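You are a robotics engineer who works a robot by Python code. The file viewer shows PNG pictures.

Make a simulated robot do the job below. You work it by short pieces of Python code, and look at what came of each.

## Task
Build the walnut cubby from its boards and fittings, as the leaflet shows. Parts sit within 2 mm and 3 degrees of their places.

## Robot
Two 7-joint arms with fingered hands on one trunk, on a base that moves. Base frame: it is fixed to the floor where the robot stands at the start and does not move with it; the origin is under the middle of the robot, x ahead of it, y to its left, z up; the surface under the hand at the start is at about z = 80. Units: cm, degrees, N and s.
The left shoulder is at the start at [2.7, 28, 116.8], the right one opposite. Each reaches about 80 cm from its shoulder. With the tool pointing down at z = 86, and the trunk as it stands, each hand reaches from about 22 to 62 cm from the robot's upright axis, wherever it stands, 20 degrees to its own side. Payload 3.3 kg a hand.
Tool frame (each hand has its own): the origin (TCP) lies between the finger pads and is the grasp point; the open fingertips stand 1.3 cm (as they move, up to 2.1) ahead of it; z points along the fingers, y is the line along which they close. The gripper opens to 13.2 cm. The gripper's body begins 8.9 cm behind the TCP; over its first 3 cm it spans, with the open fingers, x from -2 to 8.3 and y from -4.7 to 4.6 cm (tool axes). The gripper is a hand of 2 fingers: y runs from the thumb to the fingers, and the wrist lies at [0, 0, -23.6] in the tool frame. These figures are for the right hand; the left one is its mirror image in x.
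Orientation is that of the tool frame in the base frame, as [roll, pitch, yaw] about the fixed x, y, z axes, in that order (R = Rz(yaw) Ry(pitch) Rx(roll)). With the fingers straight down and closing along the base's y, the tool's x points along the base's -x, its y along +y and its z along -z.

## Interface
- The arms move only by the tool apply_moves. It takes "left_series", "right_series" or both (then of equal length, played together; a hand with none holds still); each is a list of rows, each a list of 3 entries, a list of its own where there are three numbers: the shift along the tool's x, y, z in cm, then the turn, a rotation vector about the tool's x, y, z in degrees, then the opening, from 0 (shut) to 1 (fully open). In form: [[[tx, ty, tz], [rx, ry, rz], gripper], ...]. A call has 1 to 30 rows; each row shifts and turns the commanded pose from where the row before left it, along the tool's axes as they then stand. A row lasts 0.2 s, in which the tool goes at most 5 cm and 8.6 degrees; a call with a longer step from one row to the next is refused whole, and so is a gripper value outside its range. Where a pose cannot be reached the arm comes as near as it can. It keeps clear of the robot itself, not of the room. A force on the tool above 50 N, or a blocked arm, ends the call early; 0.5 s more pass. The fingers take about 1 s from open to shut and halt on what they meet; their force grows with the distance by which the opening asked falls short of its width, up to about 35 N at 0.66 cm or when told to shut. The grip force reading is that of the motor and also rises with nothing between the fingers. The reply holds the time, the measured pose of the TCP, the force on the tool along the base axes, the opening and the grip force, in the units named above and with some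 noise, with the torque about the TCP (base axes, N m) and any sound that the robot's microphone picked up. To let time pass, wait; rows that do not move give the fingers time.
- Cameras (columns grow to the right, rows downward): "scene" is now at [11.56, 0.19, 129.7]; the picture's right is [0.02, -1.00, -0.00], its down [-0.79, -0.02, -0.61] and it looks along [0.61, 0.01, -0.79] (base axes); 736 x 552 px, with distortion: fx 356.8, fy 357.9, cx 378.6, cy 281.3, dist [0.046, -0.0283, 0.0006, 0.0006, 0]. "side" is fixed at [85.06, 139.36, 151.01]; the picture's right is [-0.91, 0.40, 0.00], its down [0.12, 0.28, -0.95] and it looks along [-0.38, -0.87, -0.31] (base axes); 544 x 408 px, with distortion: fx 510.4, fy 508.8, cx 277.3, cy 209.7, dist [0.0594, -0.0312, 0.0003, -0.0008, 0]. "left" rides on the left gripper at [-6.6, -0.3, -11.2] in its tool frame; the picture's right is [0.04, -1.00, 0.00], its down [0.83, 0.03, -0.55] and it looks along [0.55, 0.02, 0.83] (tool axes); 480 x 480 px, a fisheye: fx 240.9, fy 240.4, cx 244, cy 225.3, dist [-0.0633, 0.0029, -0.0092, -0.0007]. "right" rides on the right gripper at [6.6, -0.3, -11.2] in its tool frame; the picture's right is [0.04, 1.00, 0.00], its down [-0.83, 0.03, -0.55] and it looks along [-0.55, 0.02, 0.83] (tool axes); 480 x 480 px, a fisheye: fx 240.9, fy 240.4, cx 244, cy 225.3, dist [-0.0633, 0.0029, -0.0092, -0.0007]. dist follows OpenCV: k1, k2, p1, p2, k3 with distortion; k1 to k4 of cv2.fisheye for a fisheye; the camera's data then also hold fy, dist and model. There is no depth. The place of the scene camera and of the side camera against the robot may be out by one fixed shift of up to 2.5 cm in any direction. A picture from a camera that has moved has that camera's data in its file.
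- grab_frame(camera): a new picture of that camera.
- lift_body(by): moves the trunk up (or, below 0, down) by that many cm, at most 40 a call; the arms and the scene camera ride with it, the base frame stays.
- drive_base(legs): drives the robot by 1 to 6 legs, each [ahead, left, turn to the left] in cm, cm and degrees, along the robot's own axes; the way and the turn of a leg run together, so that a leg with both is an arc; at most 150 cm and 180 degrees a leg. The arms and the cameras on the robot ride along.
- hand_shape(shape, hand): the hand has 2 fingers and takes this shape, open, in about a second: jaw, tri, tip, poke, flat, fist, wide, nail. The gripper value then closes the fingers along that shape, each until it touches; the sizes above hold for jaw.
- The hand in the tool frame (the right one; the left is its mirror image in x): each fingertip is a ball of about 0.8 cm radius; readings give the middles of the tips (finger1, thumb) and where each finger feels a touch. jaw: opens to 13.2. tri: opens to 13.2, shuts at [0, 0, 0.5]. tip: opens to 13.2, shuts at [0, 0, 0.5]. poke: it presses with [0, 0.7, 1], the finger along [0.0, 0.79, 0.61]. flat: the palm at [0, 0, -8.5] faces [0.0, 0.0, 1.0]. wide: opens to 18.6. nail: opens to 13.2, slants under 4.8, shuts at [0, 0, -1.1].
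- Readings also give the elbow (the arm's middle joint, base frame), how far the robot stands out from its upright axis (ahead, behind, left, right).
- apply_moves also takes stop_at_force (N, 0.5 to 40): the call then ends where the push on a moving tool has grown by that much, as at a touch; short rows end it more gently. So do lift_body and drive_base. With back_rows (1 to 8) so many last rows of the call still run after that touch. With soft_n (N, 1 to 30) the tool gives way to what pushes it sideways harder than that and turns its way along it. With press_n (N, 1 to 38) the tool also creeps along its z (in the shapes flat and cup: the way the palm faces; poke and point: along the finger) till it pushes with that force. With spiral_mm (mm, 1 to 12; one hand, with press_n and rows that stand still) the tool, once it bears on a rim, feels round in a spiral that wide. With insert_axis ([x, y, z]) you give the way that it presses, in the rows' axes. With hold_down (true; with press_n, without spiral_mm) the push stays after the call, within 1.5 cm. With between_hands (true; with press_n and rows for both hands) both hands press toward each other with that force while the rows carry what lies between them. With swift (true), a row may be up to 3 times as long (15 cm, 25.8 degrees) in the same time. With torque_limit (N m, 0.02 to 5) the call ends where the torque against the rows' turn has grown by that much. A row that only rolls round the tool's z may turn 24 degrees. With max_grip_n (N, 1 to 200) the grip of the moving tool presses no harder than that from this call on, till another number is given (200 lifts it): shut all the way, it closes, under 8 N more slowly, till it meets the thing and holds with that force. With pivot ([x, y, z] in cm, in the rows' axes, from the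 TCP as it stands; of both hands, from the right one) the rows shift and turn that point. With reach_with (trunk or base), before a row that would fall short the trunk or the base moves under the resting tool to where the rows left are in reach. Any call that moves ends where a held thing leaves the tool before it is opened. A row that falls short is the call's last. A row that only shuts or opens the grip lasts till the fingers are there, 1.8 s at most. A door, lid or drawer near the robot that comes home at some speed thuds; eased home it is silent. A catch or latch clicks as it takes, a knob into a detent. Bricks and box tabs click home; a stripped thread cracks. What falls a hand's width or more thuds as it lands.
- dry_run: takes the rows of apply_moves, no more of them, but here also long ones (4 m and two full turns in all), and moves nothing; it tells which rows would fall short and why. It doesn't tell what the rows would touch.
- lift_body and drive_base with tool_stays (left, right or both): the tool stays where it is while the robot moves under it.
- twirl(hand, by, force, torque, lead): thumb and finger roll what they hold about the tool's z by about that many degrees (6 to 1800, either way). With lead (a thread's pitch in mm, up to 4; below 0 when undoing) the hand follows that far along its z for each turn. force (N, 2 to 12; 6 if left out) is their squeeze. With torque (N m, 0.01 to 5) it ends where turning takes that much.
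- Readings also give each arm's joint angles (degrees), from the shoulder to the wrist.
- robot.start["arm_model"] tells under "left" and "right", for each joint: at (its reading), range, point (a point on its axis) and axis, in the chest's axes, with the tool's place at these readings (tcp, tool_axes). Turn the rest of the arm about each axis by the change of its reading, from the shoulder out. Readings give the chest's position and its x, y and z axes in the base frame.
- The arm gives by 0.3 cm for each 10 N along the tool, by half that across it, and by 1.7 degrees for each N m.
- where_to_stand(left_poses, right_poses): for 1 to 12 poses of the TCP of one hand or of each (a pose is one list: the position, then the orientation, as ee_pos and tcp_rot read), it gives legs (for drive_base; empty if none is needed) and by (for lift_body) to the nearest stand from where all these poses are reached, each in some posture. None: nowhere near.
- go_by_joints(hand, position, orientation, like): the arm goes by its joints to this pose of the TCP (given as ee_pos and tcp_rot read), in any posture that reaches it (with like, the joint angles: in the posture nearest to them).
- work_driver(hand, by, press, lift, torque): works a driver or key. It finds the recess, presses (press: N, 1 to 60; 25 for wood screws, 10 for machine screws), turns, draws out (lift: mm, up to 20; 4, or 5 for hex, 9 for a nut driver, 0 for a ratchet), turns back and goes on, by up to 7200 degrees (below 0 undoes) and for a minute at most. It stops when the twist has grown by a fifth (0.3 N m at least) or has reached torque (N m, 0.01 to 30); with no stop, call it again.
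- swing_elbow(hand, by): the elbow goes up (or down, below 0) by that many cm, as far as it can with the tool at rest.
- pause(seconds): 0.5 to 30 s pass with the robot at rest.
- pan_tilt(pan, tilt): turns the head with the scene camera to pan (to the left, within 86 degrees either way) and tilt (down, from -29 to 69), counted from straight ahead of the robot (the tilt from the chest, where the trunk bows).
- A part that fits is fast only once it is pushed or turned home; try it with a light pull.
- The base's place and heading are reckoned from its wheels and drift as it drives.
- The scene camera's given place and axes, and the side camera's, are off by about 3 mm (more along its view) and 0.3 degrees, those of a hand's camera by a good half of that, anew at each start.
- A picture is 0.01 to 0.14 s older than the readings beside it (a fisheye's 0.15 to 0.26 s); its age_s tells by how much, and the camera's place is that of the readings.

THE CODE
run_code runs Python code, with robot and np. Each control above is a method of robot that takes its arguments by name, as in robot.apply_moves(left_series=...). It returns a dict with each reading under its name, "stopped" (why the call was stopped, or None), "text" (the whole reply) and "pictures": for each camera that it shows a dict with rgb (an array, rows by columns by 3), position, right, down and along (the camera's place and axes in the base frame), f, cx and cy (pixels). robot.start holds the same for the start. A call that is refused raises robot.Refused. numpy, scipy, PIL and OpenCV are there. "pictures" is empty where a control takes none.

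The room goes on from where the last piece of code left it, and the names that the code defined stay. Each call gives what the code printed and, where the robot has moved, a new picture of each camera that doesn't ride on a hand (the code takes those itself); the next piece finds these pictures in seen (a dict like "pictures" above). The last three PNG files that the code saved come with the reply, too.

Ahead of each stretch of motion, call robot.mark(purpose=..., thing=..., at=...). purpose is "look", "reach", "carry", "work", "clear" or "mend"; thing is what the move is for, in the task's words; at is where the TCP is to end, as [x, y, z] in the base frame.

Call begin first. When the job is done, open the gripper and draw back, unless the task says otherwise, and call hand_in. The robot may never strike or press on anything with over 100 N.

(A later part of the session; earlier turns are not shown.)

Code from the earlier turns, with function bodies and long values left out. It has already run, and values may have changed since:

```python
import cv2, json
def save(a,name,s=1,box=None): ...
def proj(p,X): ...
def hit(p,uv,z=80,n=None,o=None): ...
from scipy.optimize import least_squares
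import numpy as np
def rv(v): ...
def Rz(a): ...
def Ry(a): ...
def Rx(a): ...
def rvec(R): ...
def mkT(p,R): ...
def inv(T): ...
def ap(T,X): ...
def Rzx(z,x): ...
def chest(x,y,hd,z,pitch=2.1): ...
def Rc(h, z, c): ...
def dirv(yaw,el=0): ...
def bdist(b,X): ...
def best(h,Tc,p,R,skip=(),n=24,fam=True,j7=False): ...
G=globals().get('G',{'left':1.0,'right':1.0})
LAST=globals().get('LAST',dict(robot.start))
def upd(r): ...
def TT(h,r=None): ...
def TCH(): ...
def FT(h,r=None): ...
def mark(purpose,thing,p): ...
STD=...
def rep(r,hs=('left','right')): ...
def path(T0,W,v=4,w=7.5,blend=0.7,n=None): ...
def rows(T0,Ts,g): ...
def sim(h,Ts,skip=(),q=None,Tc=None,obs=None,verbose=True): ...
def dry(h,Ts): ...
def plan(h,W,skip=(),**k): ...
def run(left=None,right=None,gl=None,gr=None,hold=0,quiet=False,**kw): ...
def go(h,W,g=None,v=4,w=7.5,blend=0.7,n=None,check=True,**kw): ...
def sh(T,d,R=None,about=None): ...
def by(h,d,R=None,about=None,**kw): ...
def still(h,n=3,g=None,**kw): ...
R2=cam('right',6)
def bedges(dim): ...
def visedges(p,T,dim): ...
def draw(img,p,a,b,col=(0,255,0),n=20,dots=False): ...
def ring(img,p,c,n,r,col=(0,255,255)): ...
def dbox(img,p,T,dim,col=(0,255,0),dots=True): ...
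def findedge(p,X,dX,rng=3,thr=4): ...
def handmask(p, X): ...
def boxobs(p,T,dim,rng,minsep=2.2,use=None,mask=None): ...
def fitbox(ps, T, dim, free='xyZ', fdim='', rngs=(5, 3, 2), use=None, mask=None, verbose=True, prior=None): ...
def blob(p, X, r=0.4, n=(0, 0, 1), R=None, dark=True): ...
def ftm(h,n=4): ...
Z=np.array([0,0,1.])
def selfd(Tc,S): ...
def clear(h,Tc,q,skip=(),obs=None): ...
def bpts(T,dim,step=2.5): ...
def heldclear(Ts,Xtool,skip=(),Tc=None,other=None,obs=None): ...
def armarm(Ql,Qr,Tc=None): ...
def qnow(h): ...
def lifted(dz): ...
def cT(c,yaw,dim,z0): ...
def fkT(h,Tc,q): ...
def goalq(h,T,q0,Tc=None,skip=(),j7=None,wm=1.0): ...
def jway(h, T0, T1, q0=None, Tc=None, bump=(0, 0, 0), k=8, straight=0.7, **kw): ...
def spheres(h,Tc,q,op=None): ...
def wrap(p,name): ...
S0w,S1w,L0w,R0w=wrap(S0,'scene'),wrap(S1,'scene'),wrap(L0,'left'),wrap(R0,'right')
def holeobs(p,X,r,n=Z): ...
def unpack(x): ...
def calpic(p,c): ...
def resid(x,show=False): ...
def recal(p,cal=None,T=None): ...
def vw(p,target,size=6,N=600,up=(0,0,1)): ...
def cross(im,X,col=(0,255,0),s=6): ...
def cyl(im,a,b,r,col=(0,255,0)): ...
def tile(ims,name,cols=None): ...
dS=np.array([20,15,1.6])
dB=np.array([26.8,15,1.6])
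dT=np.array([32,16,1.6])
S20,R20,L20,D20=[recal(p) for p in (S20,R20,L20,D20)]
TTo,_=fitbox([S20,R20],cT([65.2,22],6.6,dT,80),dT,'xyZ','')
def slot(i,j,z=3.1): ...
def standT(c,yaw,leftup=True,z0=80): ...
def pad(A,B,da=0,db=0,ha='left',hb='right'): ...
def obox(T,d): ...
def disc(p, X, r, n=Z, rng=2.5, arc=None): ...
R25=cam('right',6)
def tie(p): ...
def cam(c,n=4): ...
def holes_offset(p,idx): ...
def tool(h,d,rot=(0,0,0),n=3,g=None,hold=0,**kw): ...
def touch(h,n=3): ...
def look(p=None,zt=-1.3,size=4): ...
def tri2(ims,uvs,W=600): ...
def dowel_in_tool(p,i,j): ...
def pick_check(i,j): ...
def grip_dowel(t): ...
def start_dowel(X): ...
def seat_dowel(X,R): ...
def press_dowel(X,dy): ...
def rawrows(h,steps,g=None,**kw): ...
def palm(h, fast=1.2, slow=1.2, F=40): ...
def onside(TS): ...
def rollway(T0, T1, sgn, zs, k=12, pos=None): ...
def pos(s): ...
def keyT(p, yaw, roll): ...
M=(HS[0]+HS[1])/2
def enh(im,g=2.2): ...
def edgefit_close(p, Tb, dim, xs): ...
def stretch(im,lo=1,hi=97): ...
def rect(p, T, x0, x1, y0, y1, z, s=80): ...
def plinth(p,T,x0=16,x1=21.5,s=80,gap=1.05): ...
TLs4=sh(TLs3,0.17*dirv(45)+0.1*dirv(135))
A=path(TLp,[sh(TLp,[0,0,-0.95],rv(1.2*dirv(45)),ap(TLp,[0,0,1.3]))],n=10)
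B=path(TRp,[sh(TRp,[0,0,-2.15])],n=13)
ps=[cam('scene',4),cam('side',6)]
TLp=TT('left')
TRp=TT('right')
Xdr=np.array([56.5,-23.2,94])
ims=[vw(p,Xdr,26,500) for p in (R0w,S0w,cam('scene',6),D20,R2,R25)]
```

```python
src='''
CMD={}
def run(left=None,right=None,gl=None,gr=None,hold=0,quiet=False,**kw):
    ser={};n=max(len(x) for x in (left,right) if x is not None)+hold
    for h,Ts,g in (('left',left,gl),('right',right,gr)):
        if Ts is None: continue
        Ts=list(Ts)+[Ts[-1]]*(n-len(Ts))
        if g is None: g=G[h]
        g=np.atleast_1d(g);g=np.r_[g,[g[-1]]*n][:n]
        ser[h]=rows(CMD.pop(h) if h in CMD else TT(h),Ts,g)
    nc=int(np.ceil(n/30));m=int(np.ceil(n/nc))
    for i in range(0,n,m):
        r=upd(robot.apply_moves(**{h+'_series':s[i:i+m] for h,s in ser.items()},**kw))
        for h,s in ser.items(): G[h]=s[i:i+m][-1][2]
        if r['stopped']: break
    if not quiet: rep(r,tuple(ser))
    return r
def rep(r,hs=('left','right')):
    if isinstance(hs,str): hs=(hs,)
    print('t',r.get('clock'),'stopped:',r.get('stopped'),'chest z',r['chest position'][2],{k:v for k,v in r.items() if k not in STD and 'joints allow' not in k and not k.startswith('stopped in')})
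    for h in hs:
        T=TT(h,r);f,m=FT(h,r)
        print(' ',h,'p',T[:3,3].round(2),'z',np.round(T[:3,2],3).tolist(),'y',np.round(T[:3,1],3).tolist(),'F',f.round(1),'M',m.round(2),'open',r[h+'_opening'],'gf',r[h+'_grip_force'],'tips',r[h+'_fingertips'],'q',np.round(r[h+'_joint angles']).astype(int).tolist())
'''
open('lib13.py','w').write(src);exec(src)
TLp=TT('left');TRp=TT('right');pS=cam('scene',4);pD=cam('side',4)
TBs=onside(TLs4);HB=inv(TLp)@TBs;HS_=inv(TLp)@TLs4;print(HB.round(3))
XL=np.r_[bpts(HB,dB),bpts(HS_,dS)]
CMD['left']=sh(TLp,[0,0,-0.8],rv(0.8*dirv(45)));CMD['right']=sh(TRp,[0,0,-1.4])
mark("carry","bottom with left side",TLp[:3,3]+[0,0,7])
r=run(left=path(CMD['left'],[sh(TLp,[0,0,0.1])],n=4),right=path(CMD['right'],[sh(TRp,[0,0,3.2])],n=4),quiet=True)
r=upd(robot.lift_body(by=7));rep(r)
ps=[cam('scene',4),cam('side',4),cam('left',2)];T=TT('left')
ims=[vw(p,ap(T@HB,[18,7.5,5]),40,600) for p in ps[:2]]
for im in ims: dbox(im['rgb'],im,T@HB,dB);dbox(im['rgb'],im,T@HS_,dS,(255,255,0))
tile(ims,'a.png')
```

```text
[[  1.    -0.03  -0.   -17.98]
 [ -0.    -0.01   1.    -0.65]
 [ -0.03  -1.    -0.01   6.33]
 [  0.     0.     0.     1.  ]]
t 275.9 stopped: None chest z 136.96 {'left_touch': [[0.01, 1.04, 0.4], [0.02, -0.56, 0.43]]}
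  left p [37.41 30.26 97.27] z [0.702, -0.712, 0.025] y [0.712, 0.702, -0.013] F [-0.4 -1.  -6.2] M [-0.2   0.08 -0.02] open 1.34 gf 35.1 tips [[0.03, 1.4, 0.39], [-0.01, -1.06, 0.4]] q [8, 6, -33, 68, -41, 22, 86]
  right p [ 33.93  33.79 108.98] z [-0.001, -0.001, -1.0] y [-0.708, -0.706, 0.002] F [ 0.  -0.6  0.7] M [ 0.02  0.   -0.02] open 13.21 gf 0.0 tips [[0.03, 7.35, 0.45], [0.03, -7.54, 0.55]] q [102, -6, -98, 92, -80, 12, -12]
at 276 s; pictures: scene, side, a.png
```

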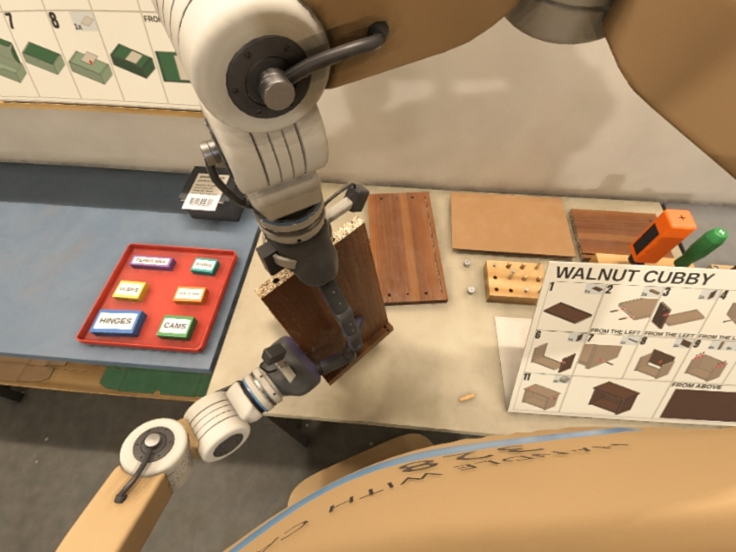

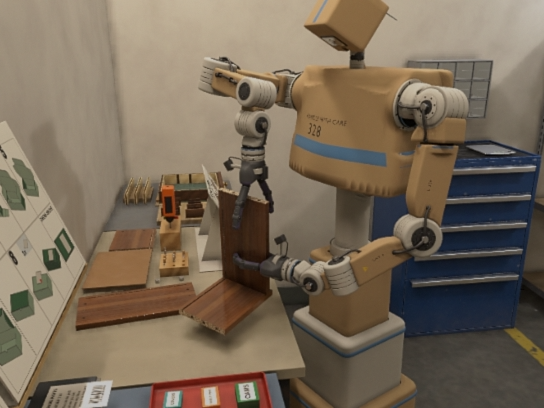

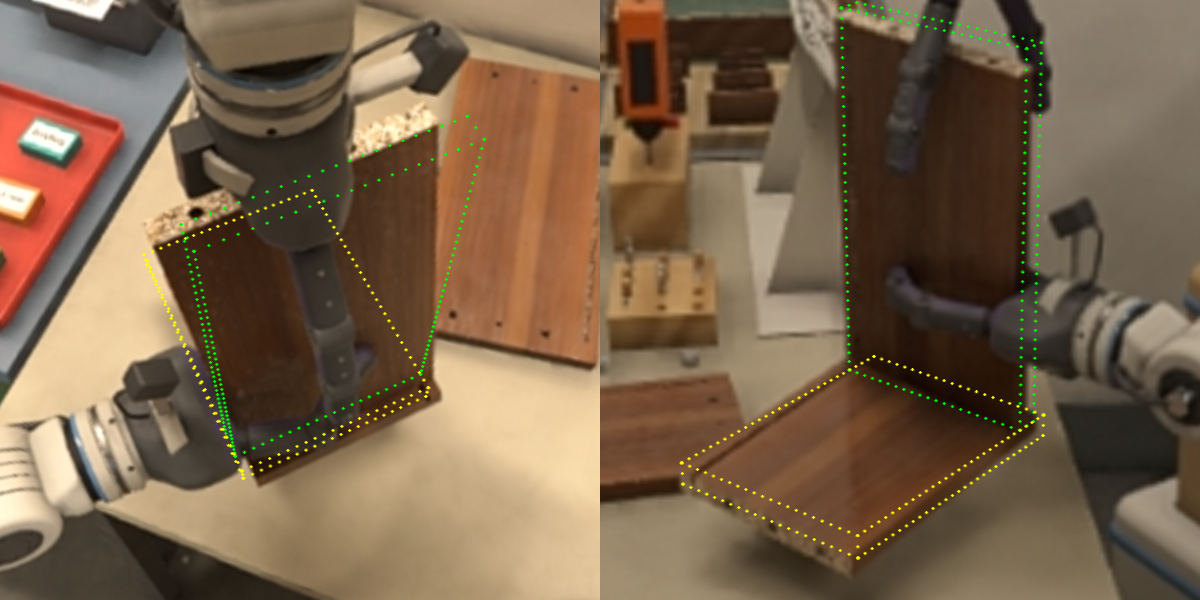

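```python
T=TT('left');g0=ap(T,[0,0,0.4])
def fit2(ps,TB0,parts,free='xyzXYZ',rngs=(5,3,2),occ=None):
    # rigid fit of several boxes; parts: list of (pose in the first box's frame, dim); edges hidden by the other boxes are left out
    T=TB0.copy();idx=['xyzXYZ'.index(c) for c in free]
    for rng in rngs:
        O=[]
        for k,(P,dim) in enumerate(parts):
            oth=[obox(T@P2,d2) for j,(P2,d2) in enumerate(parts) if j!=k]+(occ or [])
            def mask(p,X):
                ok=np.ones(len(X),bool);d=p['position']-X;d/=np.linalg.norm(d,axis=1)[:,None]
                S=X[:,None]+d[:,None]*np.r_[0,np.arange(0.3,40,0.3)][None,:,None]
                for b in oth: ok&=bdist(b,S).min(1)>0.25
                return ok
            for p in ps: O+=[(p,P,dim,o) for o in boxobs(p,T@P,dim,rng,mask=mask)]
        c=ap(T,parts[0][1]/2)
        def mdl(x): v=np.zeros(6);v[idx]=x;return sh(T,v[:3],rv(v[3:]),c)
        f=lambda x:np.concatenate([((proj(p,ap(mdl(x)@P,o[1]*dim))-o[2])*o[3]).sum(1) for p,P,dim,o in O]+[x*0.05])
        s=least_squares(f,np.zeros(len(idx)),loss='cauchy',f_scale=0.4);T=mdl(s.x)
    print('fit2 n',len(s.fun),'mad %.2f'%np.median(np.abs(s.fun)),'shift',(ap(T,parts[0][1]/2)-ap(TB0,parts[0][1]/2)).round(2),'turn',rvec(T[:3,:3]@TB0[:3,:3].T).round(2))
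    return T
dB=np.array(dB,float);dS=np.array(dS,float);dT=np.array(dT,float)
PL=inv(TBs)@TLs4;PARTS=[(np.eye(4),dB),(PL,dS)];print(PL.round(2))
T0=sh(T@HB,[0,0,0],rv(-6*dirv(-45)*-1*-1)@rv(-2*dirv(45)),g0)
for sgn in (1,-1):
    T0=sh(T@HB,[0,0,0],rv(6*sgn*dirv(-45))@rv(-2*dirv(45)),g0);print(sgn,ap(T0@PL,[0,7.5,0]))
T0=sh(T@HB,[0,0,0],rv(-6*dirv(-45))@rv(-2*dirv(45)),g0)
Tf=fit2(ps[:2],T0,PARTS,rngs=(7,5,3,2));print('in hand',(inv(T)@Tf).round(3), rvec((inv(T)@Tf)[:3,:3]@HB[:3,:3].T))
ims=[vw(p,ap(T@HB,[18,7.5,5]),40,600) for p in ps[:2]]
for im in ims: dbox(im['rgb'],im,Tf,dB);dbox(im['rgb'],im,Tf@PL,dS,(255,255,0))
tile(ims,'a.png');save(ps[2]['rgb'],'b.png')
```

```text
[[ 0.   0.  -1.  28.4]
 [ 0.  -1.   0.  15. ]
 [-1.   0.   0.  18.8]
 [ 0.   0.   0.   1. ]]
1 [49.85 44.62 88.65]
-1 [48.29 43.06 84.9 ]
fit2 n 313 mad 0.49 shift [0.24 0.46 0.18] turn [-3.25 -0.56 -1.28]
in hand [[  0.99   0.06   0.14 -18.64]
 [ -0.14   0.01   0.99   2.05]
 [  0.05  -1.     0.01   4.91]
 [  0.     0.     0.     1.  ]] [ 1.15 -4.66 -7.92]
at 276 s; pictures: a.png, b.png
```

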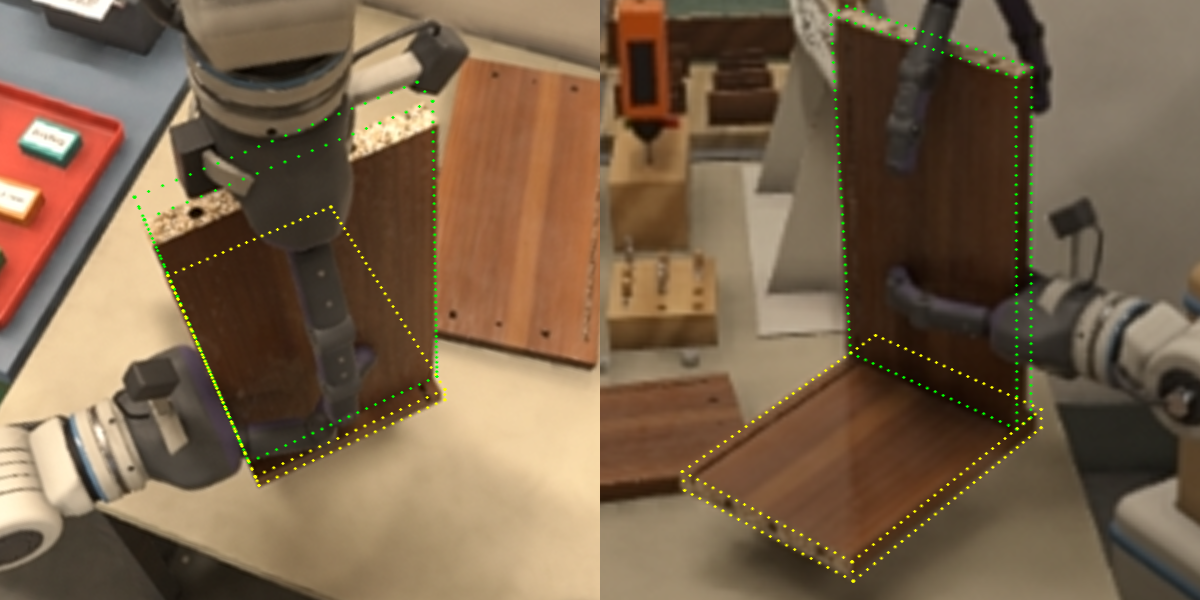

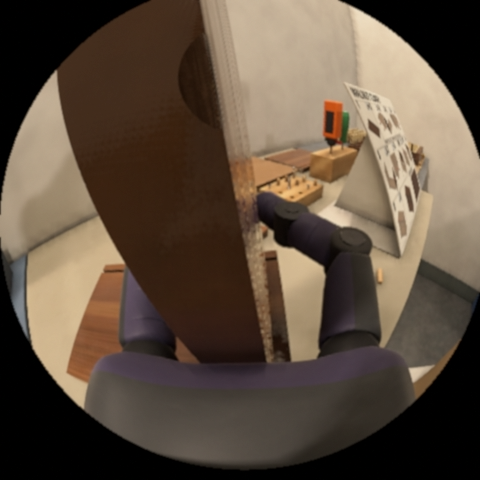

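```python
XL0=np.r_[bpts(np.eye(4),dB),bpts(PL,dS)]
HB0=HB.copy();HB0=sh(HB0,[0,0,0],Ry(-1.5),[0,0,0.4])
XL=np.concatenate([ap(sh(HB0,[0,0,0],Rz(a),[0,0,0.4]),XL0) for a in (-8,8)])
L0_=TT('left');R0_=TT('right')
W=[keyT([40.5,31.5,99.5],-44,-177),keyT([44.5,33,101.3],-42,-145),keyT([46,33.5,102],-40,-95),keyT([45.6,32.5,102],-43,-45),keyT([45.2,31.8,100.3],-45,-6)]
TsL=path(L0_,W,v=3,w=7.5)
RDV=Rc('right',[0,0,-1],dirv(0))
Wr=[sh(R0_,12.5*dirv(-45)+[0,0,1.5]),mkT([53,8,113],Rc('right',[0,0,-1],dirv(-25))),mkT([56.5,-21,112],RDV),mkT([56.5,-23.2,106],RDV)]
TsR=path(R0_,Wr,v=4)
d0=4;TsL2=[L0_]*d0+TsL;n=len(TsL2);TsR2=TsR+[TsR[-1]]*(n-len(TsR))
QL,E,c=sim('left',TsL2);QR,E,c=sim('right',TsR2);armarm(QL,QR);heldclear(TsL2[d0:],XL,other={'right':QR[d0:],'left':QL[d0:]});heldclear(TsL2,XL,obs={'top':obox(TTo,dT)})
X=np.stack([ap(T,XL) for T in TsL2]);S,rad=spheres('right',TCH(),QR);print((np.linalg.norm(X[:,:,None]-S[:,None],axis=-1)-rad).min((1,2)).round(1));print(X[...,2].min(1).round(1))
print(dry('left',TsL2).split('\n')[0],dry('right',TsR).split('\n')[0])
```

```text
sim left n 30 err 0.0@5 clear 3.3 self@0 margin 29 j2@5 qend [ 35.  12. -79.  62.   6.  29. -44.]
sim right n 30 err 0.1@15 clear 7.3 drv@25 margin 1 j3@15 qend [ 128.   74. -146.   71.  -74.   15. -161.]
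arm-arm 11.1@0
held {'table': (2.1, 25), 'right': (4.1, 0), 'left': (-0.0, 13)}
held {'top': (0.5, 29)}
[ 2.   1.6  1.6  1.9  4.1  6.5  9.1 11.9 14.5 16.9 19.3 21.9 24.6 27.5 30.5 33.4 35.5 36.6 37.1 37.7 38.4 38.  35.8 34.  32.6 31.5 30.8 30.7 31.  30.9]
[84.2 84.2 84.2 84.2 85.2 87.5 89.5 89.9 90.3 90.9 91.5 92.2 93.  94.  95.  96.2 97.4 98.4 96.1 94.  91.9 90.1 88.4 86.9 85.5 84.2 83.3 82.6 82.3 82.1]
every row is in reach every row is in reach
at 276 s; pictures: scene, side
```

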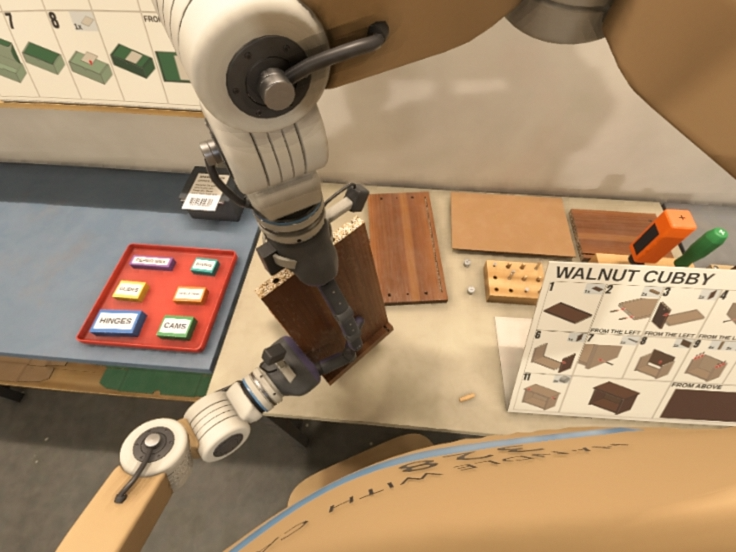

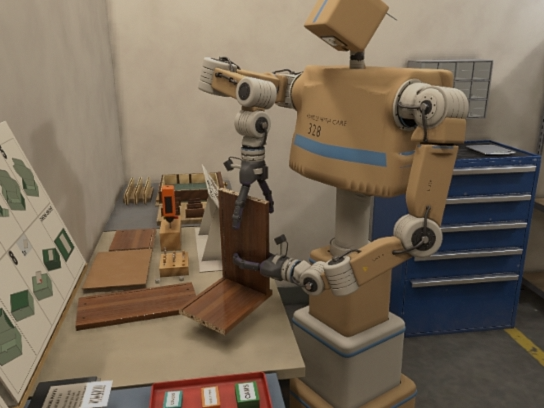

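```python
Tc=TCH()
for p in ([40,31.5],[42,32],[43,33],[41,29],[42,28],[44,35]):
    T=keyT([*p,98],-45,0);hole=ap(T,[0,0,-2.7]);o=[]
    for z in (128,121):
        s,q,c=best('right',Tc,np.r_[hole[:2],z],RDV);o.append((round(s),q.round().astype(int).tolist(),c[:2]))
    s,q,c=best('left',Tc,T[:3,3],T[:3,:3]);o.append(round(s))
    print(p,o,'top gap',bdist(obox(TTo,dT),ap(T,[[-17,y,5.9] for y in (-0.8,0.8)])).min().round(1))
```

```text
[40, 31.5] [(15, [142, -8, -120, 80, -61, 57, -66], (np.float64(8.6), 'self')), (17, [131, -6, -115, 87, -62, 42, -62], (np.float64(10.9), 'self')), 30] top gap 3.8
[42, 32] [(13, [141, -10, -125, 75, -59, 59, -69], (np.float64(9.1), 'self')), (16, [131, -7, -120, 82, -60, 45, -65], (np.float64(11.0), 'self')), 30] top gap 1.8
[43, 33] [(10, [141, -13, -131, 71, -53, 64, -67], (np.float64(8.6), 'self')), (14, [126, -9, -116, 73, -70, 43, -74], (np.float64(10.8), 'self')), 31] top gap 1.7
[41, 29] [(20, [141, -3, -118, 85, -64, 53, -68], (np.float64(10.1), 'self')), (22, [134, -1, -119, 93, -57, 42, -59], (np.float64(11.4), 'self')), 25] top gap 3.0
[42, 28] [(22, [143, -1, -122, 87, -59, 54, -67], (np.float64(10.7), 'self')), (24, [134, 1, -120, 94, -57, 41, -61], (np.float64(11.8), 'self')), 24] top gap 2.2
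[44, 35] [(5, [142, -18, -141, 66, -35, 70, -58], (np.float64(7.5), 'self')), (8, [126, -15, -123, 63, -67, 50, -77], (np.float64(9.8), 'self')), 33] top gap 2.5
at 276 s; pictures: none, as the robot has not moved
```

```python
W=[keyT([39,30.8,99.5],-45,-177),keyT([41.5,31.3,101.3],-44,-145),keyT([42.5,31.5,102],-43,-95),keyT([41.7,30.5,102],-44,-45),keyT([40.5,29.5,99.8],-45,-6)]
TsL=path(L0_,W,v=3,w=7.2)
TsL2=[L0_]*d0+TsL;n=len(TsL2);TsR2=TsR+[TsR[-1]]*(n-len(TsR))
QL,E,c=sim('left',TsL2);QR,E,c=sim('right',TsR2);armarm(QL,QR)
X=np.stack([ap(T,XL) for T in TsL2]);sd=selfd(TCH(),X).min();td=bdist(obox(TTo,dT),X).min();print('self',sd,'top',td,'low',X[...,2].min())
assert sd>2 and td>1.5
mark("carry","bottom with left side; electric driver",TsL2[-1][:3,3])
r=run(left=TsL2,right=TsR,gr=np.r_[[1]*8,np.linspace(1,0.5,8)],hold=2)
ps=[cam('scene',4),cam('side',4),cam('left',2),cam('right',4)];T=TT('left')
Tf=fit2(ps[:2],T@sh(HB0,[0,0,0],Rz(7),[0,0,0.4]),PARTS,rngs=(7,5,3,2));print(Tf.round(3))
ims=[vw(p,ap(Tf,[18,7.5,5]),44,600) for p in ps[:2]]
for im in ims: dbox(im['rgb'],im,Tf,dB);dbox(im['rgb'],im,Tf@PL,dS,(255,255,0))
tile(ims,'a.png');tile(ps[2:],'b.png')
```

```text
sim left n 31 err 0.0@5 clear 3.3 self@0 margin 29 j2@3 qend [ 27.  16. -76.  74.   5.  23. -52.]
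sim right n 31 err 0.1@15 clear 7.3 drv@25 margin 1 j3@15 qend [ 128.   74. -146.   71.  -74.   15. -161.]
arm-arm 11.1@0
self 0.6814779116282144 top 3.134608333571176 low 81.64830257884034
Traceback (most recent call last):
  File "code111", line 6, in <module>
    assert sd>2 and td>1.5
           ^^^^^^^^^^^^^^^
AssertionError
at 276 s; pictures: none, as the robot has not moved
```

```python
W=[keyT([40,31.5,99],-45,-177),keyT([44,33.3,100],-43,-145),keyT([44.8,33.3,101],-42,-100),keyT([43,31.5,102],-44,-45),keyT([40.5,29.5,99.8],-45,-6)]
TsL=path(L0_,W,v=3,w=7.2)
TsL2=[L0_]*d0+TsL;n=len(TsL2);TsR2=TsR+[TsR[-1]]*(n-len(TsR))
QL,E,c=sim('left',TsL2);QR,E,c=sim('right',TsR2);armarm(QL,QR)
X=np.stack([ap(T,XL) for T in TsL2]);sd=selfd(TCH(),X).min(1);td=bdist(obox(TTo,dT),X).min();print('self',sd.round(1),'top',td,'low',X[...,2].min())
assert sd.min()>2 and td>1.5
mark("carry","bottom with left side; electric driver",TsL2[-1][:3,3])
r=run(left=TsL2,right=TsR,gr=np.r_[[1]*8,np.linspace(1,0.5,8)],hold=2)
ps=[cam('scene',4),cam('side',4),cam('left',2),cam('right',4)];T=TT('left')
Tf=fit2(ps[:2],T@sh(HB0,[0,0,0],Rz(7),[0,0,0.4]),PARTS,rngs=(7,5,3,2));print(Tf.round(3))
ims=[vw(p,ap(Tf,[18,7.5,5]),44,600) for p in ps[:2]]
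for im in ims: dbox(im['rgb'],im,Tf,dB);dbox(im['rgb'],im,Tf@PL,dS,(255,255,0))
tile(ims,'a.png');tile(ps[2:],'b.png')
```

```text
sim left n 31 err 0.0@5 clear 3.3 self@0 margin 29 j2@3 qend [ 29.  17. -80.  73.   8.  23. -50.]
sim right n 31 err 0.1@15 clear 7.3 drv@25 margin 1 j3@15 qend [ 128.   74. -146.   71.  -74.   15. -161.]
arm-arm 11.1@0
self [12.9 12.9 12.9 12.9 13.4 14.  13.5 12.5 11.7 10.9  9.9  8.8  7.9  7.8  7.9  7.9  7.8  8.1  9.  10.5 10.8 10.9 11.2 11.7 11.9  9.3  6.9  4.7  2.7  1.2  0.7] top 3.134608333571176 low 81.64830257884034
Traceback (most recent call last):
  File "code112", line 6, in <module>
    assert sd.min()>2 and td>1.5
           ^^^^^^^^^^^^^^^^^^^^^
AssertionError
at 276 s; pictures: none, as the robot has not moved
```

```python
W=[keyT([39.5,31.3,99],-45,-177),keyT([42,32.5,100.5],-44,-145),keyT([42.8,33,101.5],-43,-100),keyT([42.8,33,102],-43,-45),keyT([42.5,33,99.8],-42,-6)]
TsL=path(L0_,W,v=3,w=7.2)
TsL2=[L0_]*d0+TsL;n=len(TsL2);TsR2=TsR+[TsR[-1]]*(n-len(TsR))
QL,E,c=sim('left',TsL2);QR,E,c=sim('right',TsR2);armarm(QL,QR)
X=np.stack([ap(T,XL) for T in TsL2]);sd=selfd(TCH(),X).min(1);td=bdist(obox(TTo,dT),X).min();print('self',sd.round(1),'top',td,'low',X[...,2].min())
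assert sd.min()>2 and td>0.5
mark("carry","bottom with left side; electric driver",TsL2[-1][:3,3])
r=run(left=TsL2,right=TsR,gr=np.r_[[1]*8,np.linspace(1,0.5,8)],hold=2)
ps=[cam('scene',4),cam('side',4),cam('left',2),cam('right',4)];T=TT('left')
Tf=fit2(ps[:2],T@sh(HB0,[0,0,0],Rz(7),[0,0,0.4]),PARTS,rngs=(7,5,3,2));print(Tf.round(3))
ims=[vw(p,ap(Tf,[18,7.5,5]),44,600) for p in ps[:2]]
for im in ims: dbox(im['rgb'],im,Tf,dB);dbox(im['rgb'],im,Tf@PL,dS,(255,255,0))
tile(ims,'a.png');tile(ps[2:],'b.png')
```

```text
sim left n 31 err 0.0@30 clear 3.3 self@0 margin 29 j2@3 qend [ 29.  17. -75.  71.   6.  25. -49.]
sim right n 31 err 0.1@15 clear 7.3 drv@25 margin 1 j3@15 qend [ 128.   74. -146.   71.  -74.   15. -161.]
arm-arm 11.1@0
self [12.9 12.9 12.9 12.9 13.2 13.3 12.3 11.   9.8  8.7  7.6  6.5  5.7  5.7  5.9  5.8  5.8  6.6  8.   9.7  9.9 10.3 10.9 11.7 12.4 10.3  8.5  6.8  5.4  4.3  3.8] top 2.041938624362593 low 81.64830257884034
t 284.2 stopped: None chest z 136.87 {'left_mean force': [0.18, -0.1, -7.41], 'left_touch': [[0.01, 1.0, 0.42], [0.0, -0.67, 0.28]], 'right_mean force': [0.09, -0.09, 0.0]}
  left p [42.56 33.   99.82] z [0.743, -0.669, -0.003] y [-0.666, -0.74, 0.099] F [ 0.8 -0.3 -7.9] M [ 0.09 -0.27  0.  ] open 1.34 gf 34.9 tips [[0.03, 1.4, 0.39], [0.02, -1.25, 0.41]] q [28, 18, -74, 73, 5, 24, -51]
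  right p [ 56.53 -23.25 106.14] z [0.004, 0.003, -1.0] y [-0.003, -1.0, -0.003] F [-0.4  0.1  0. ] M [-0.02 -0.    0.05] open 6.61 gf 0.0 tips [[0.05, 3.98, 0.07], [0.02, -4.06, 0.13]] q [128, 76, -143, 72, -77, 13, -161]
fit2 n 364 mad 0.17 shift [ 0.31 -0.57 -0.05] turn [-3.02 -0.9  -1.51]
[[-0.03 -0.72 -0.7  47.97]
 [ 0.04  0.7  -0.72 28.47]
 [ 1.   -0.04  0.01 81.99]
 [ 0.    0.    0.    1.  ]]
at 284 s; pictures: scene, side, a.png, b.png
```

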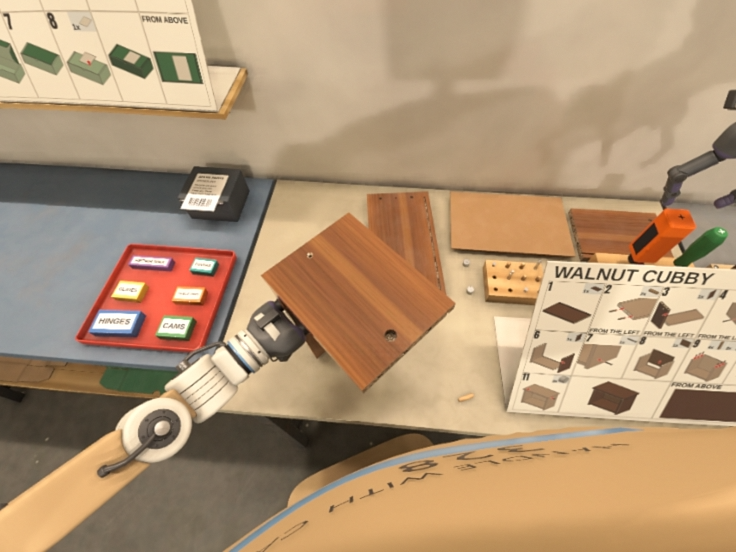

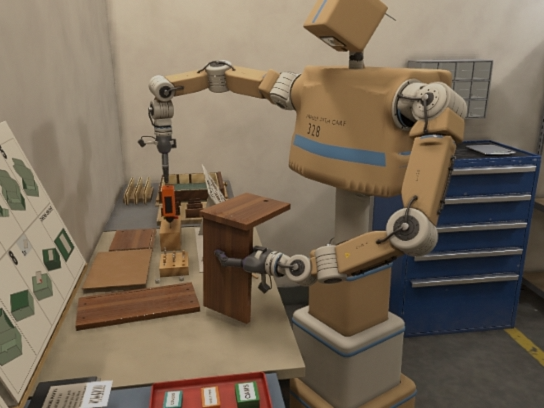

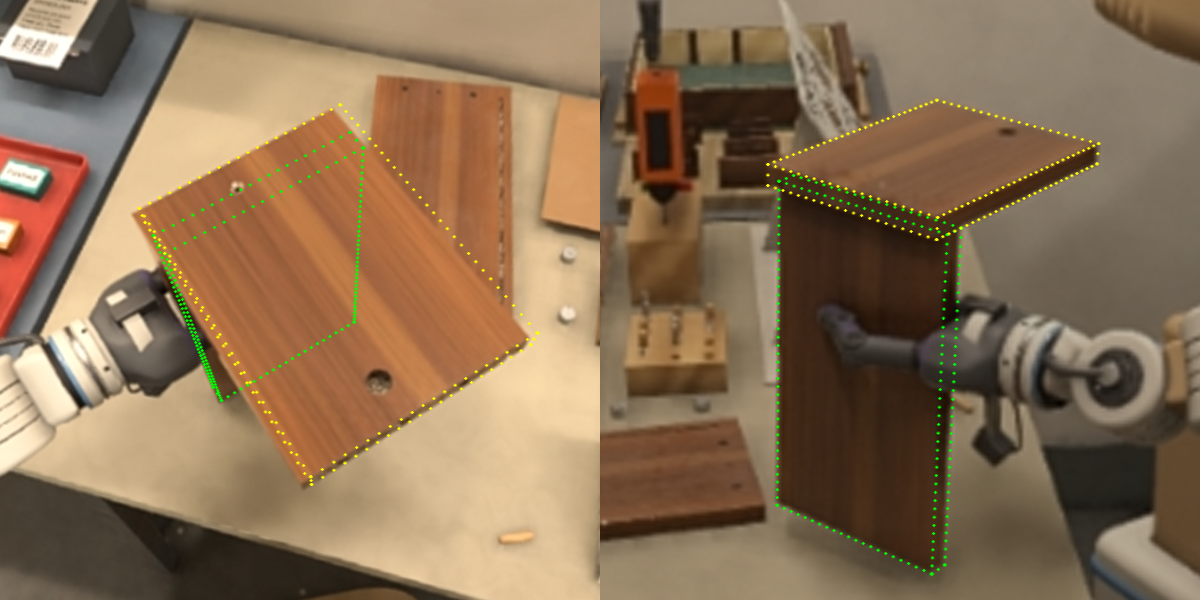

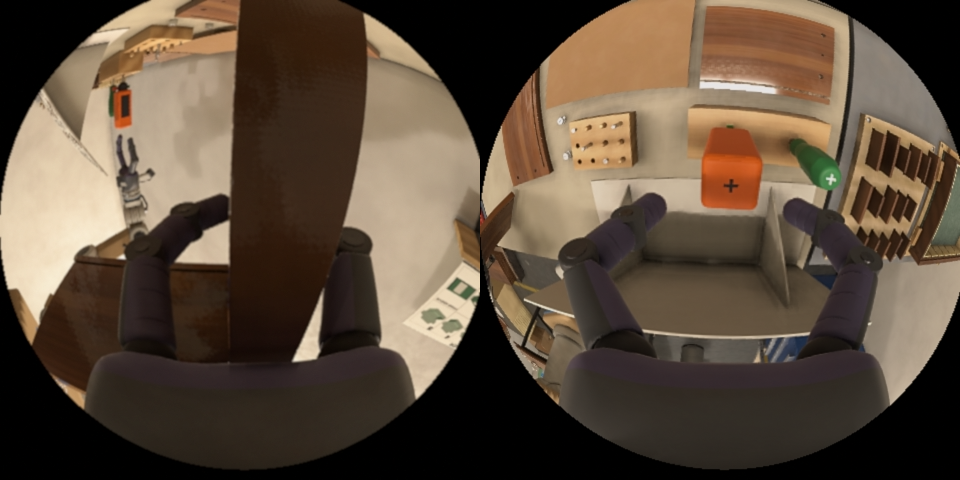

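```python
Tf=fit2(ps[:2],sh(Tf,0.5*dirv(135)),PARTS,rngs=(4,3,2));print(Tf.round(3))
ims=[vw(p,ap(Tf,[18,7.5,5]),44,600) for p in ps[:2]]
for im in ims: dbox(im['rgb'],im,Tf,dB);dbox(im['rgb'],im,Tf@PL,dS,(255,255,0))
tile(ims,'a.png')
dD=np.array([4.1,4.1,11.3]);TD=mkT([56.5-2.05,-23.2-2.05,91],np.eye(3))
TD2,dD2=fitbox([ps[3],ps[0],ps[1],R2],TD,dD,free='xyzXYZ',fdim='012',rngs=(4,3,2),verbose=2)
ims=[vw(p,[56.5,-23.2,95],22,500,up=u) for p,u in ((ps[3],(-1,0,0)),(ps[0],Z),(ps[1],Z),(R2,Z))]
for im in ims: dbox(im['rgb'],im,TD2,dD2)
tile(ims,'b.png',2)
```

```text
fit2 n 338 mad 0.49 shift [ 0.   -0.11 -0.02] turn [-0.48 -0.15  0.19]
[[-0.03 -0.72 -0.69 47.67]
 [ 0.04  0.69 -0.72 28.63]
 [ 1.   -0.05  0.01 82.03]
 [ 0.    0.    0.    1.  ]]
fit c [ 56.59 -23.47  96.79] o [ 54.63 -25.52  91.37] rpy [-0.56 -1.03 -0.74] dim [ 4.06  4.04 10.8 ] n 234 mad 0.37
    right [(5, 5, 1.03), (6, 3, -0.16), (7, 6, -0.27), (10, 14, 0.01), (11, 4, -1.14)]
    scene [(1, 6, -0.26), (2, 4, 1.75), (3, 6, 0.36), (4, 6, 0.07), (5, 6, 0.27), (7, 6, -0.43), (8, 16, 1.24), (9, 6, -0.04), (11, 13, -0.27)]
    side [(1, 6, -1.15), (2, 6, -1.24), (4, 3, 0.06), (7, 6, -1.48), (8, 16, 0.07), (11, 11, 0.76)]
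    right [(1, 6, -0.19), (2, 5, 0.02), (3, 6, 0.32), (4, 6, -0.79), (5, 6, 0.06), (7, 6, 0.12), (8, 15, -0.01), (9, 11, -0.05), (11, 15, -0.88)]
at 284 s; pictures: a.png, b.png
```

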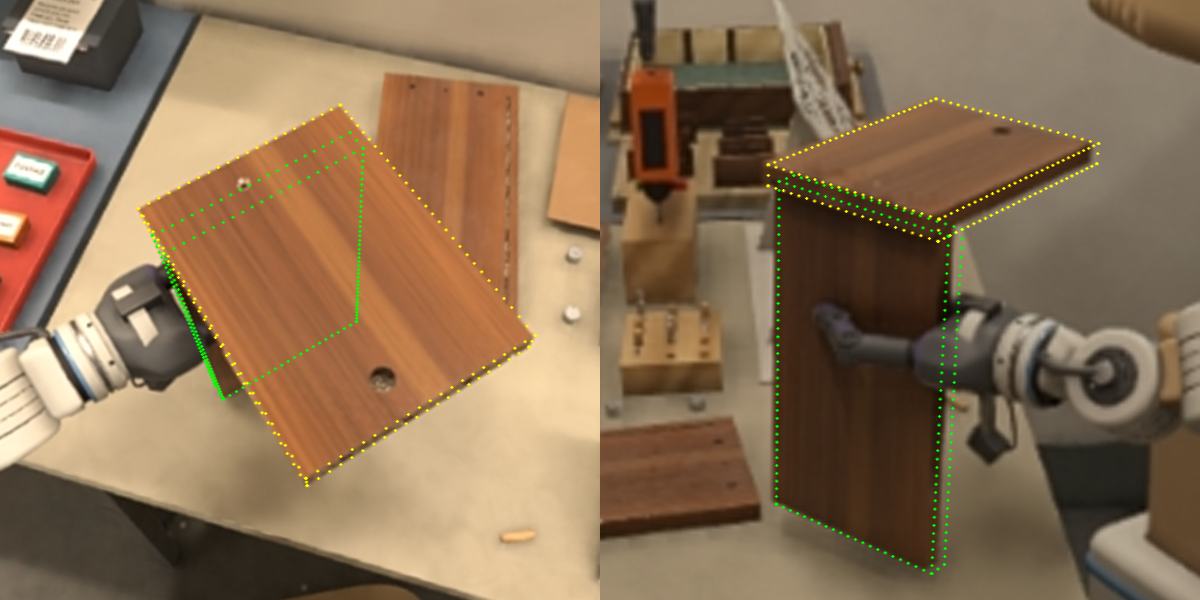

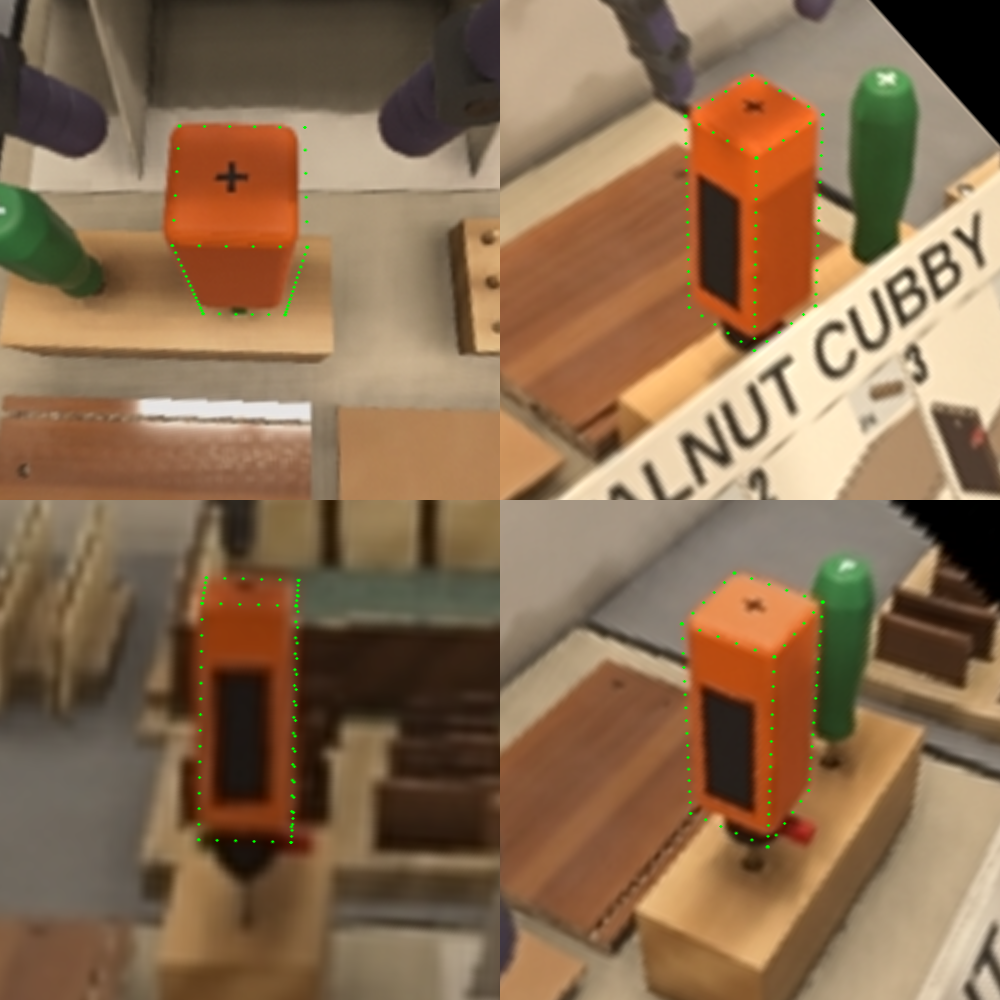

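```python
ims=[vw(p,[56.5,-23.2,95],22,500,up=u) for p,u in ((ps[3],(-1,0,0)),(ps[0],Z),(ps[1],Z),(R2,Z))]
print(hit(ims[0],(232,177),102.3) if True else '', tri2([ims[0],ims[1]],[(232,177),(500+254,106)],500), tri2([ims[0],ims[3]],[(232,177),(500+254,105)],500))
T=TT('left')
Rl=Rzx(np.r_[Tf[:2,2],0],Z);dR=Rl@Tf[:3,:3].T;print(rvec(dR))
dR=rv(rvec(dR)*0.9)
T1=sh(T,[0,0,0],dR);Tb1=T1@inv(T)@Tf;zl=ap(Tb1,[[0,0,0.8],[0,15,0.8]])[:,2];print(zl,ap(Tb1,[[0,0,0.8]]))
T1=sh(T1,[-0.3,0.3,80.4-zl.min()])
mark("carry","bottom with left side",T1[:3,3]-[0,0,0.4])
r=go('left',T1,v=1,check=False,quiet=True)
r=by('left',[0,0,-1.2],n=6,stop_at_force=10,check=False)
r=upd(robot.hand_shape(shape='jaw',hand='right'));G['right']=1.0;rep(r)
ps=[cam('scene',4),cam('side',4),cam('left',2),cam('right',4)]
Tf2=fit2(ps[:1],TT('left')@inv(T)@Tf,PARTS,rngs=(4,3,2));print(Tf2.round(3))
Tf3=fit2(ps[1:2],TT('left')@inv(T)@Tf,PARTS,rngs=(4,3,2));print(Tf3.round(3))
```

```text
[ 56.31 -23.68 102.3 ] (array([ 56.51, -23.59, 102.59]), [array([2.5, 2. ]), array([ 2.2, -0.8])]) (array([ 56.46, -23.61, 102.46]), [array([1.9, 2.2]), array([ 2. , -0.9])])
[ 2.46  1.78 -0.01]
[81.74 81.66] [[46.61 28.74 81.74]]
t 286.9 stopped: stopped in row 6 (left hand): the force on the tool changed by as much as was asked; the commanded pose now lies on the row's line, as far along as the tool got chest z 136.87 {'left_touch': [[0.07, 0.96, 0.46], [-0.03, -0.68, 0.31]]}
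  left p [42.16 33.31 98.12] z [0.744, -0.666, -0.049] y [-0.661, -0.745, 0.086] F [ 0.2 -0.5 -3.6] M [ 0.1  -0.24 -0.02] open 1.34 gf 34.6 tips [[0.03, 1.4, 0.39], [-0.03, -1.07, 0.38]] q [28, 18, -75, 72, 4, 23, -51]
t 287.8 stopped: None chest z 136.87 {'left_touch': [[-0.02, 0.97, 0.45], [-0.03, -0.65, 0.23]]}
  left p [42.13 33.33 98.12] z [0.743, -0.667, -0.05] y [-0.662, -0.744, 0.088] F [-0.1  0.1 -5. ] M [ 0.1  -0.24  0.02] open 1.34 gf 34.6 tips [[0.03, 1.4, 0.39], [-0.03, -1.07, 0.38]] q [28, 18, -75, 72, 4, 23, -51]
  right p [ 56.53 -23.25 106.14] z [0.004, 0.003, -1.0] y [-0.003, -1.0, -0.003] F [-0.5  1.   0.4] M [-0.03 -0.04  0.  ] open 12.64 gf 0.0 tips [[0.03, 7.41, 0.6], [-0.02, -7.3, 0.43]] q [128, 76, -143, 72, -77, 13, -161]
fit2 n 119 mad 0.08 shift [-0.02 -0.03 -0.12] turn [0.23 0.33 0.23]
[[ 0.   -0.72 -0.69 46.68]
 [-0.    0.69 -0.72 29.72]
 [ 1.    0.    0.   79.87]
 [ 0.    0.    0.    1.  ]]
fit2 n 251 mad 0.08 shift [ 0.38 -0.99 -0.25] turn [ 0.42  0.59 -0.29]
[[ 0.01 -0.72 -0.7  46.98]
 [-0.    0.7  -0.72 28.75]
 [ 1.    0.01  0.   79.69]
 [ 0.    0.    0.    1.  ]]
at 288 s; pictures: scene, side
```

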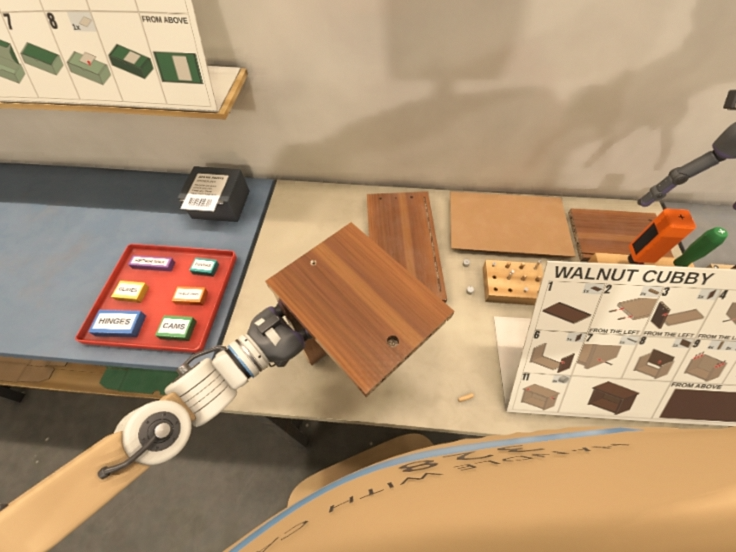

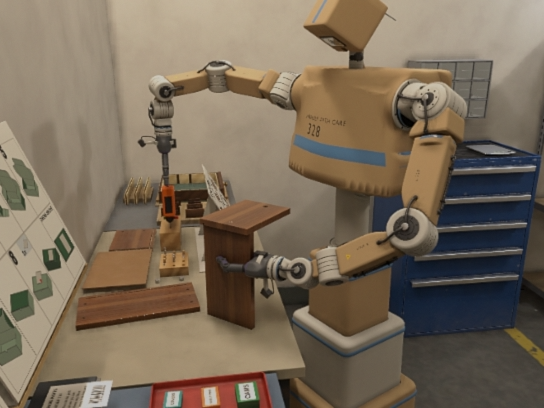

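```python
TBs=Tf2;Xscr=blob(ps[0],ap(TBs@PL,[18,6.5,0]),0.4,dark=False);print('hole',Xscr,ap(TBs@PL,[18,6.5,0]))
print('green',hit(ims[0],(2,212),99.1))
XD=np.array([56.45,-23.58,102.4])
mark("reach","electric driver",XD-[0,0,9.1])
TLp=TT('left')
Ts=path(TT('right'),[mkT(XD+[0,0,1.5],RDV),mkT(XD+[0,0,-8.0],RDV)],v=2.0,n=10)
r=run(left=path(TLp,[sh(TLp,[0,0,-0.2])],n=3),right=Ts,gr=0.43,hold=1,max_grip_n=200)
q=cam('right',3);s=cam('scene',3);d=cam('side',4)
tile([q,vw(s,[56.5,-25,95],22,480),vw(d,[56.5,-23.5,95],26,480)],'a.png')
```

```text
hole [ 40.12  35.19 108.28] [ 40.03  34.98 108.28]
green [ 56.22 -32.32  99.1 ]
t 290.7 stopped: None chest z 137.22 {'left_touch': [[-0.02, 0.97, 0.44], [-0.02, -0.7, 0.24]]}
  left p [42.13 33.35 98.09] z [0.742, -0.669, -0.048] y [-0.664, -0.743, 0.087] F [-1.5  1.4  2.5] M [ 0.14 -0.16  0.01] open 1.34 gf 35.1 tips [[0.03, 1.4, 0.39], [-0.03, -1.07, 0.38]] q [28, 18, -75, 70, 4, 24, -52]
  right p [ 56.6  -23.59  94.33] z [0.004, 0.003, -1.0] y [-0.003, -1.0, -0.003] F [ 0.1 -0.5  0.1] M [0.01 0.03 0.02] open 5.69 gf 0.1 tips [[0.0, 3.75, 0.55], [-0.04, -3.61, 0.52]] q [88, 72, -126, 64, -55, 15, -158]
at 291 s; pictures: scene, side, a.png
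```

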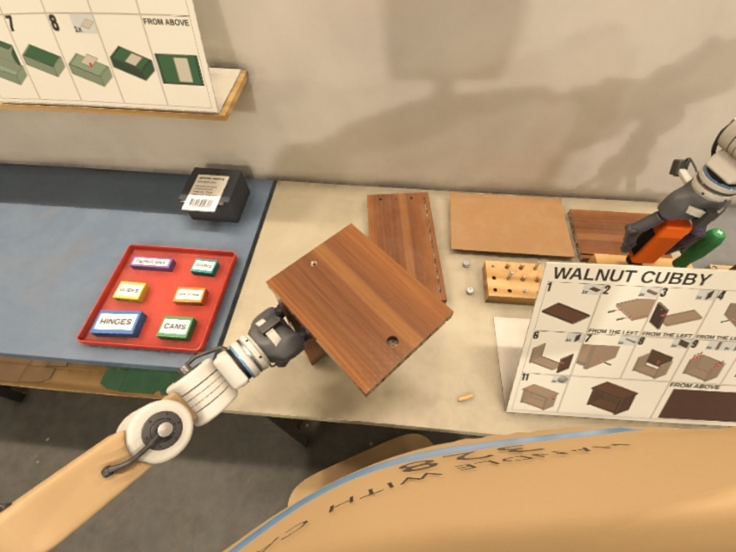

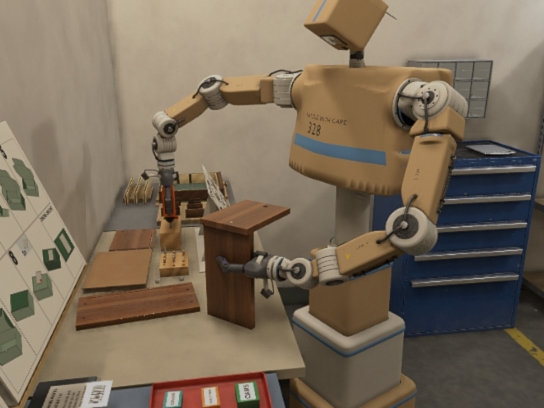

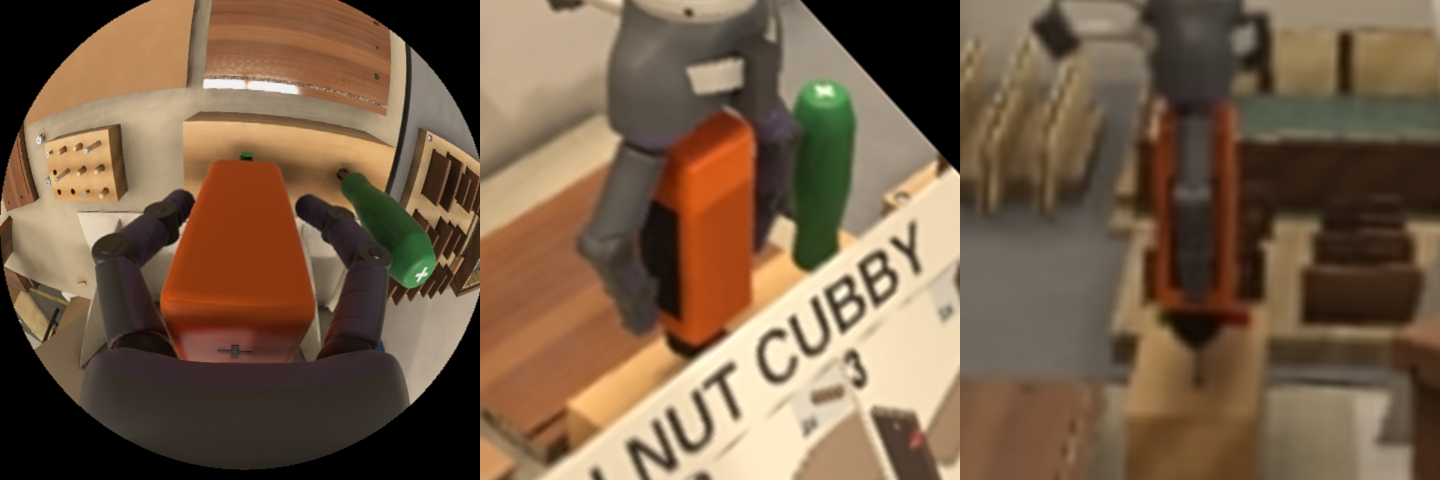

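```python
dD=np.array([4.0,4.0,11.0]);TD=mkT([56.5-2,-23.6-2,91.35],np.eye(3))
TD3,dD3=fitbox([q,ps[3]],TD,dD,free='xyzXYZ',rngs=(6,4,2),verbose=2)
print('in tool: butt',ap(inv(q['TR'])@TD3,[2,2,11]),'front',ap(inv(q['TR'])@TD3,[2,2,0]))
im=dict(q);im['rgb']=q['rgb'].copy();dbox(im['rgb'],im,TD3,dD);cross(im,ap(TD3,[2,2,11]))
for s_ in (1,-1): cross(im,ap(q['TR'],[0,3.68*s_,0.53]),(255,255,0),3)
save(cv2.resize(im['rgb'],None,fx=2,fy=2),'a.png')
```

```text
fit c [ 56.38 -23.62  96.58] o [ 54.29 -25.5   91.06] rpy [ 0.54  0.19 -2.03] dim [ 4.  4. 11.] n 95 mad 0.50
    right [(6, 6, -0.02), (7, 5, -0.01), (10, 13, -0.16), (11, 7, -0.89)]
    right [(1, 6, -1.04), (3, 6, 0.69), (5, 6, 0.55), (6, 5, 0.17), (7, 5, -1.26), (10, 16, 0.35), (11, 14, 1.1)]
in tool: butt [-0.18  0.06 -7.75] front [-0.25 -0.01  3.25]
at 291 s; pictures: a.png
```

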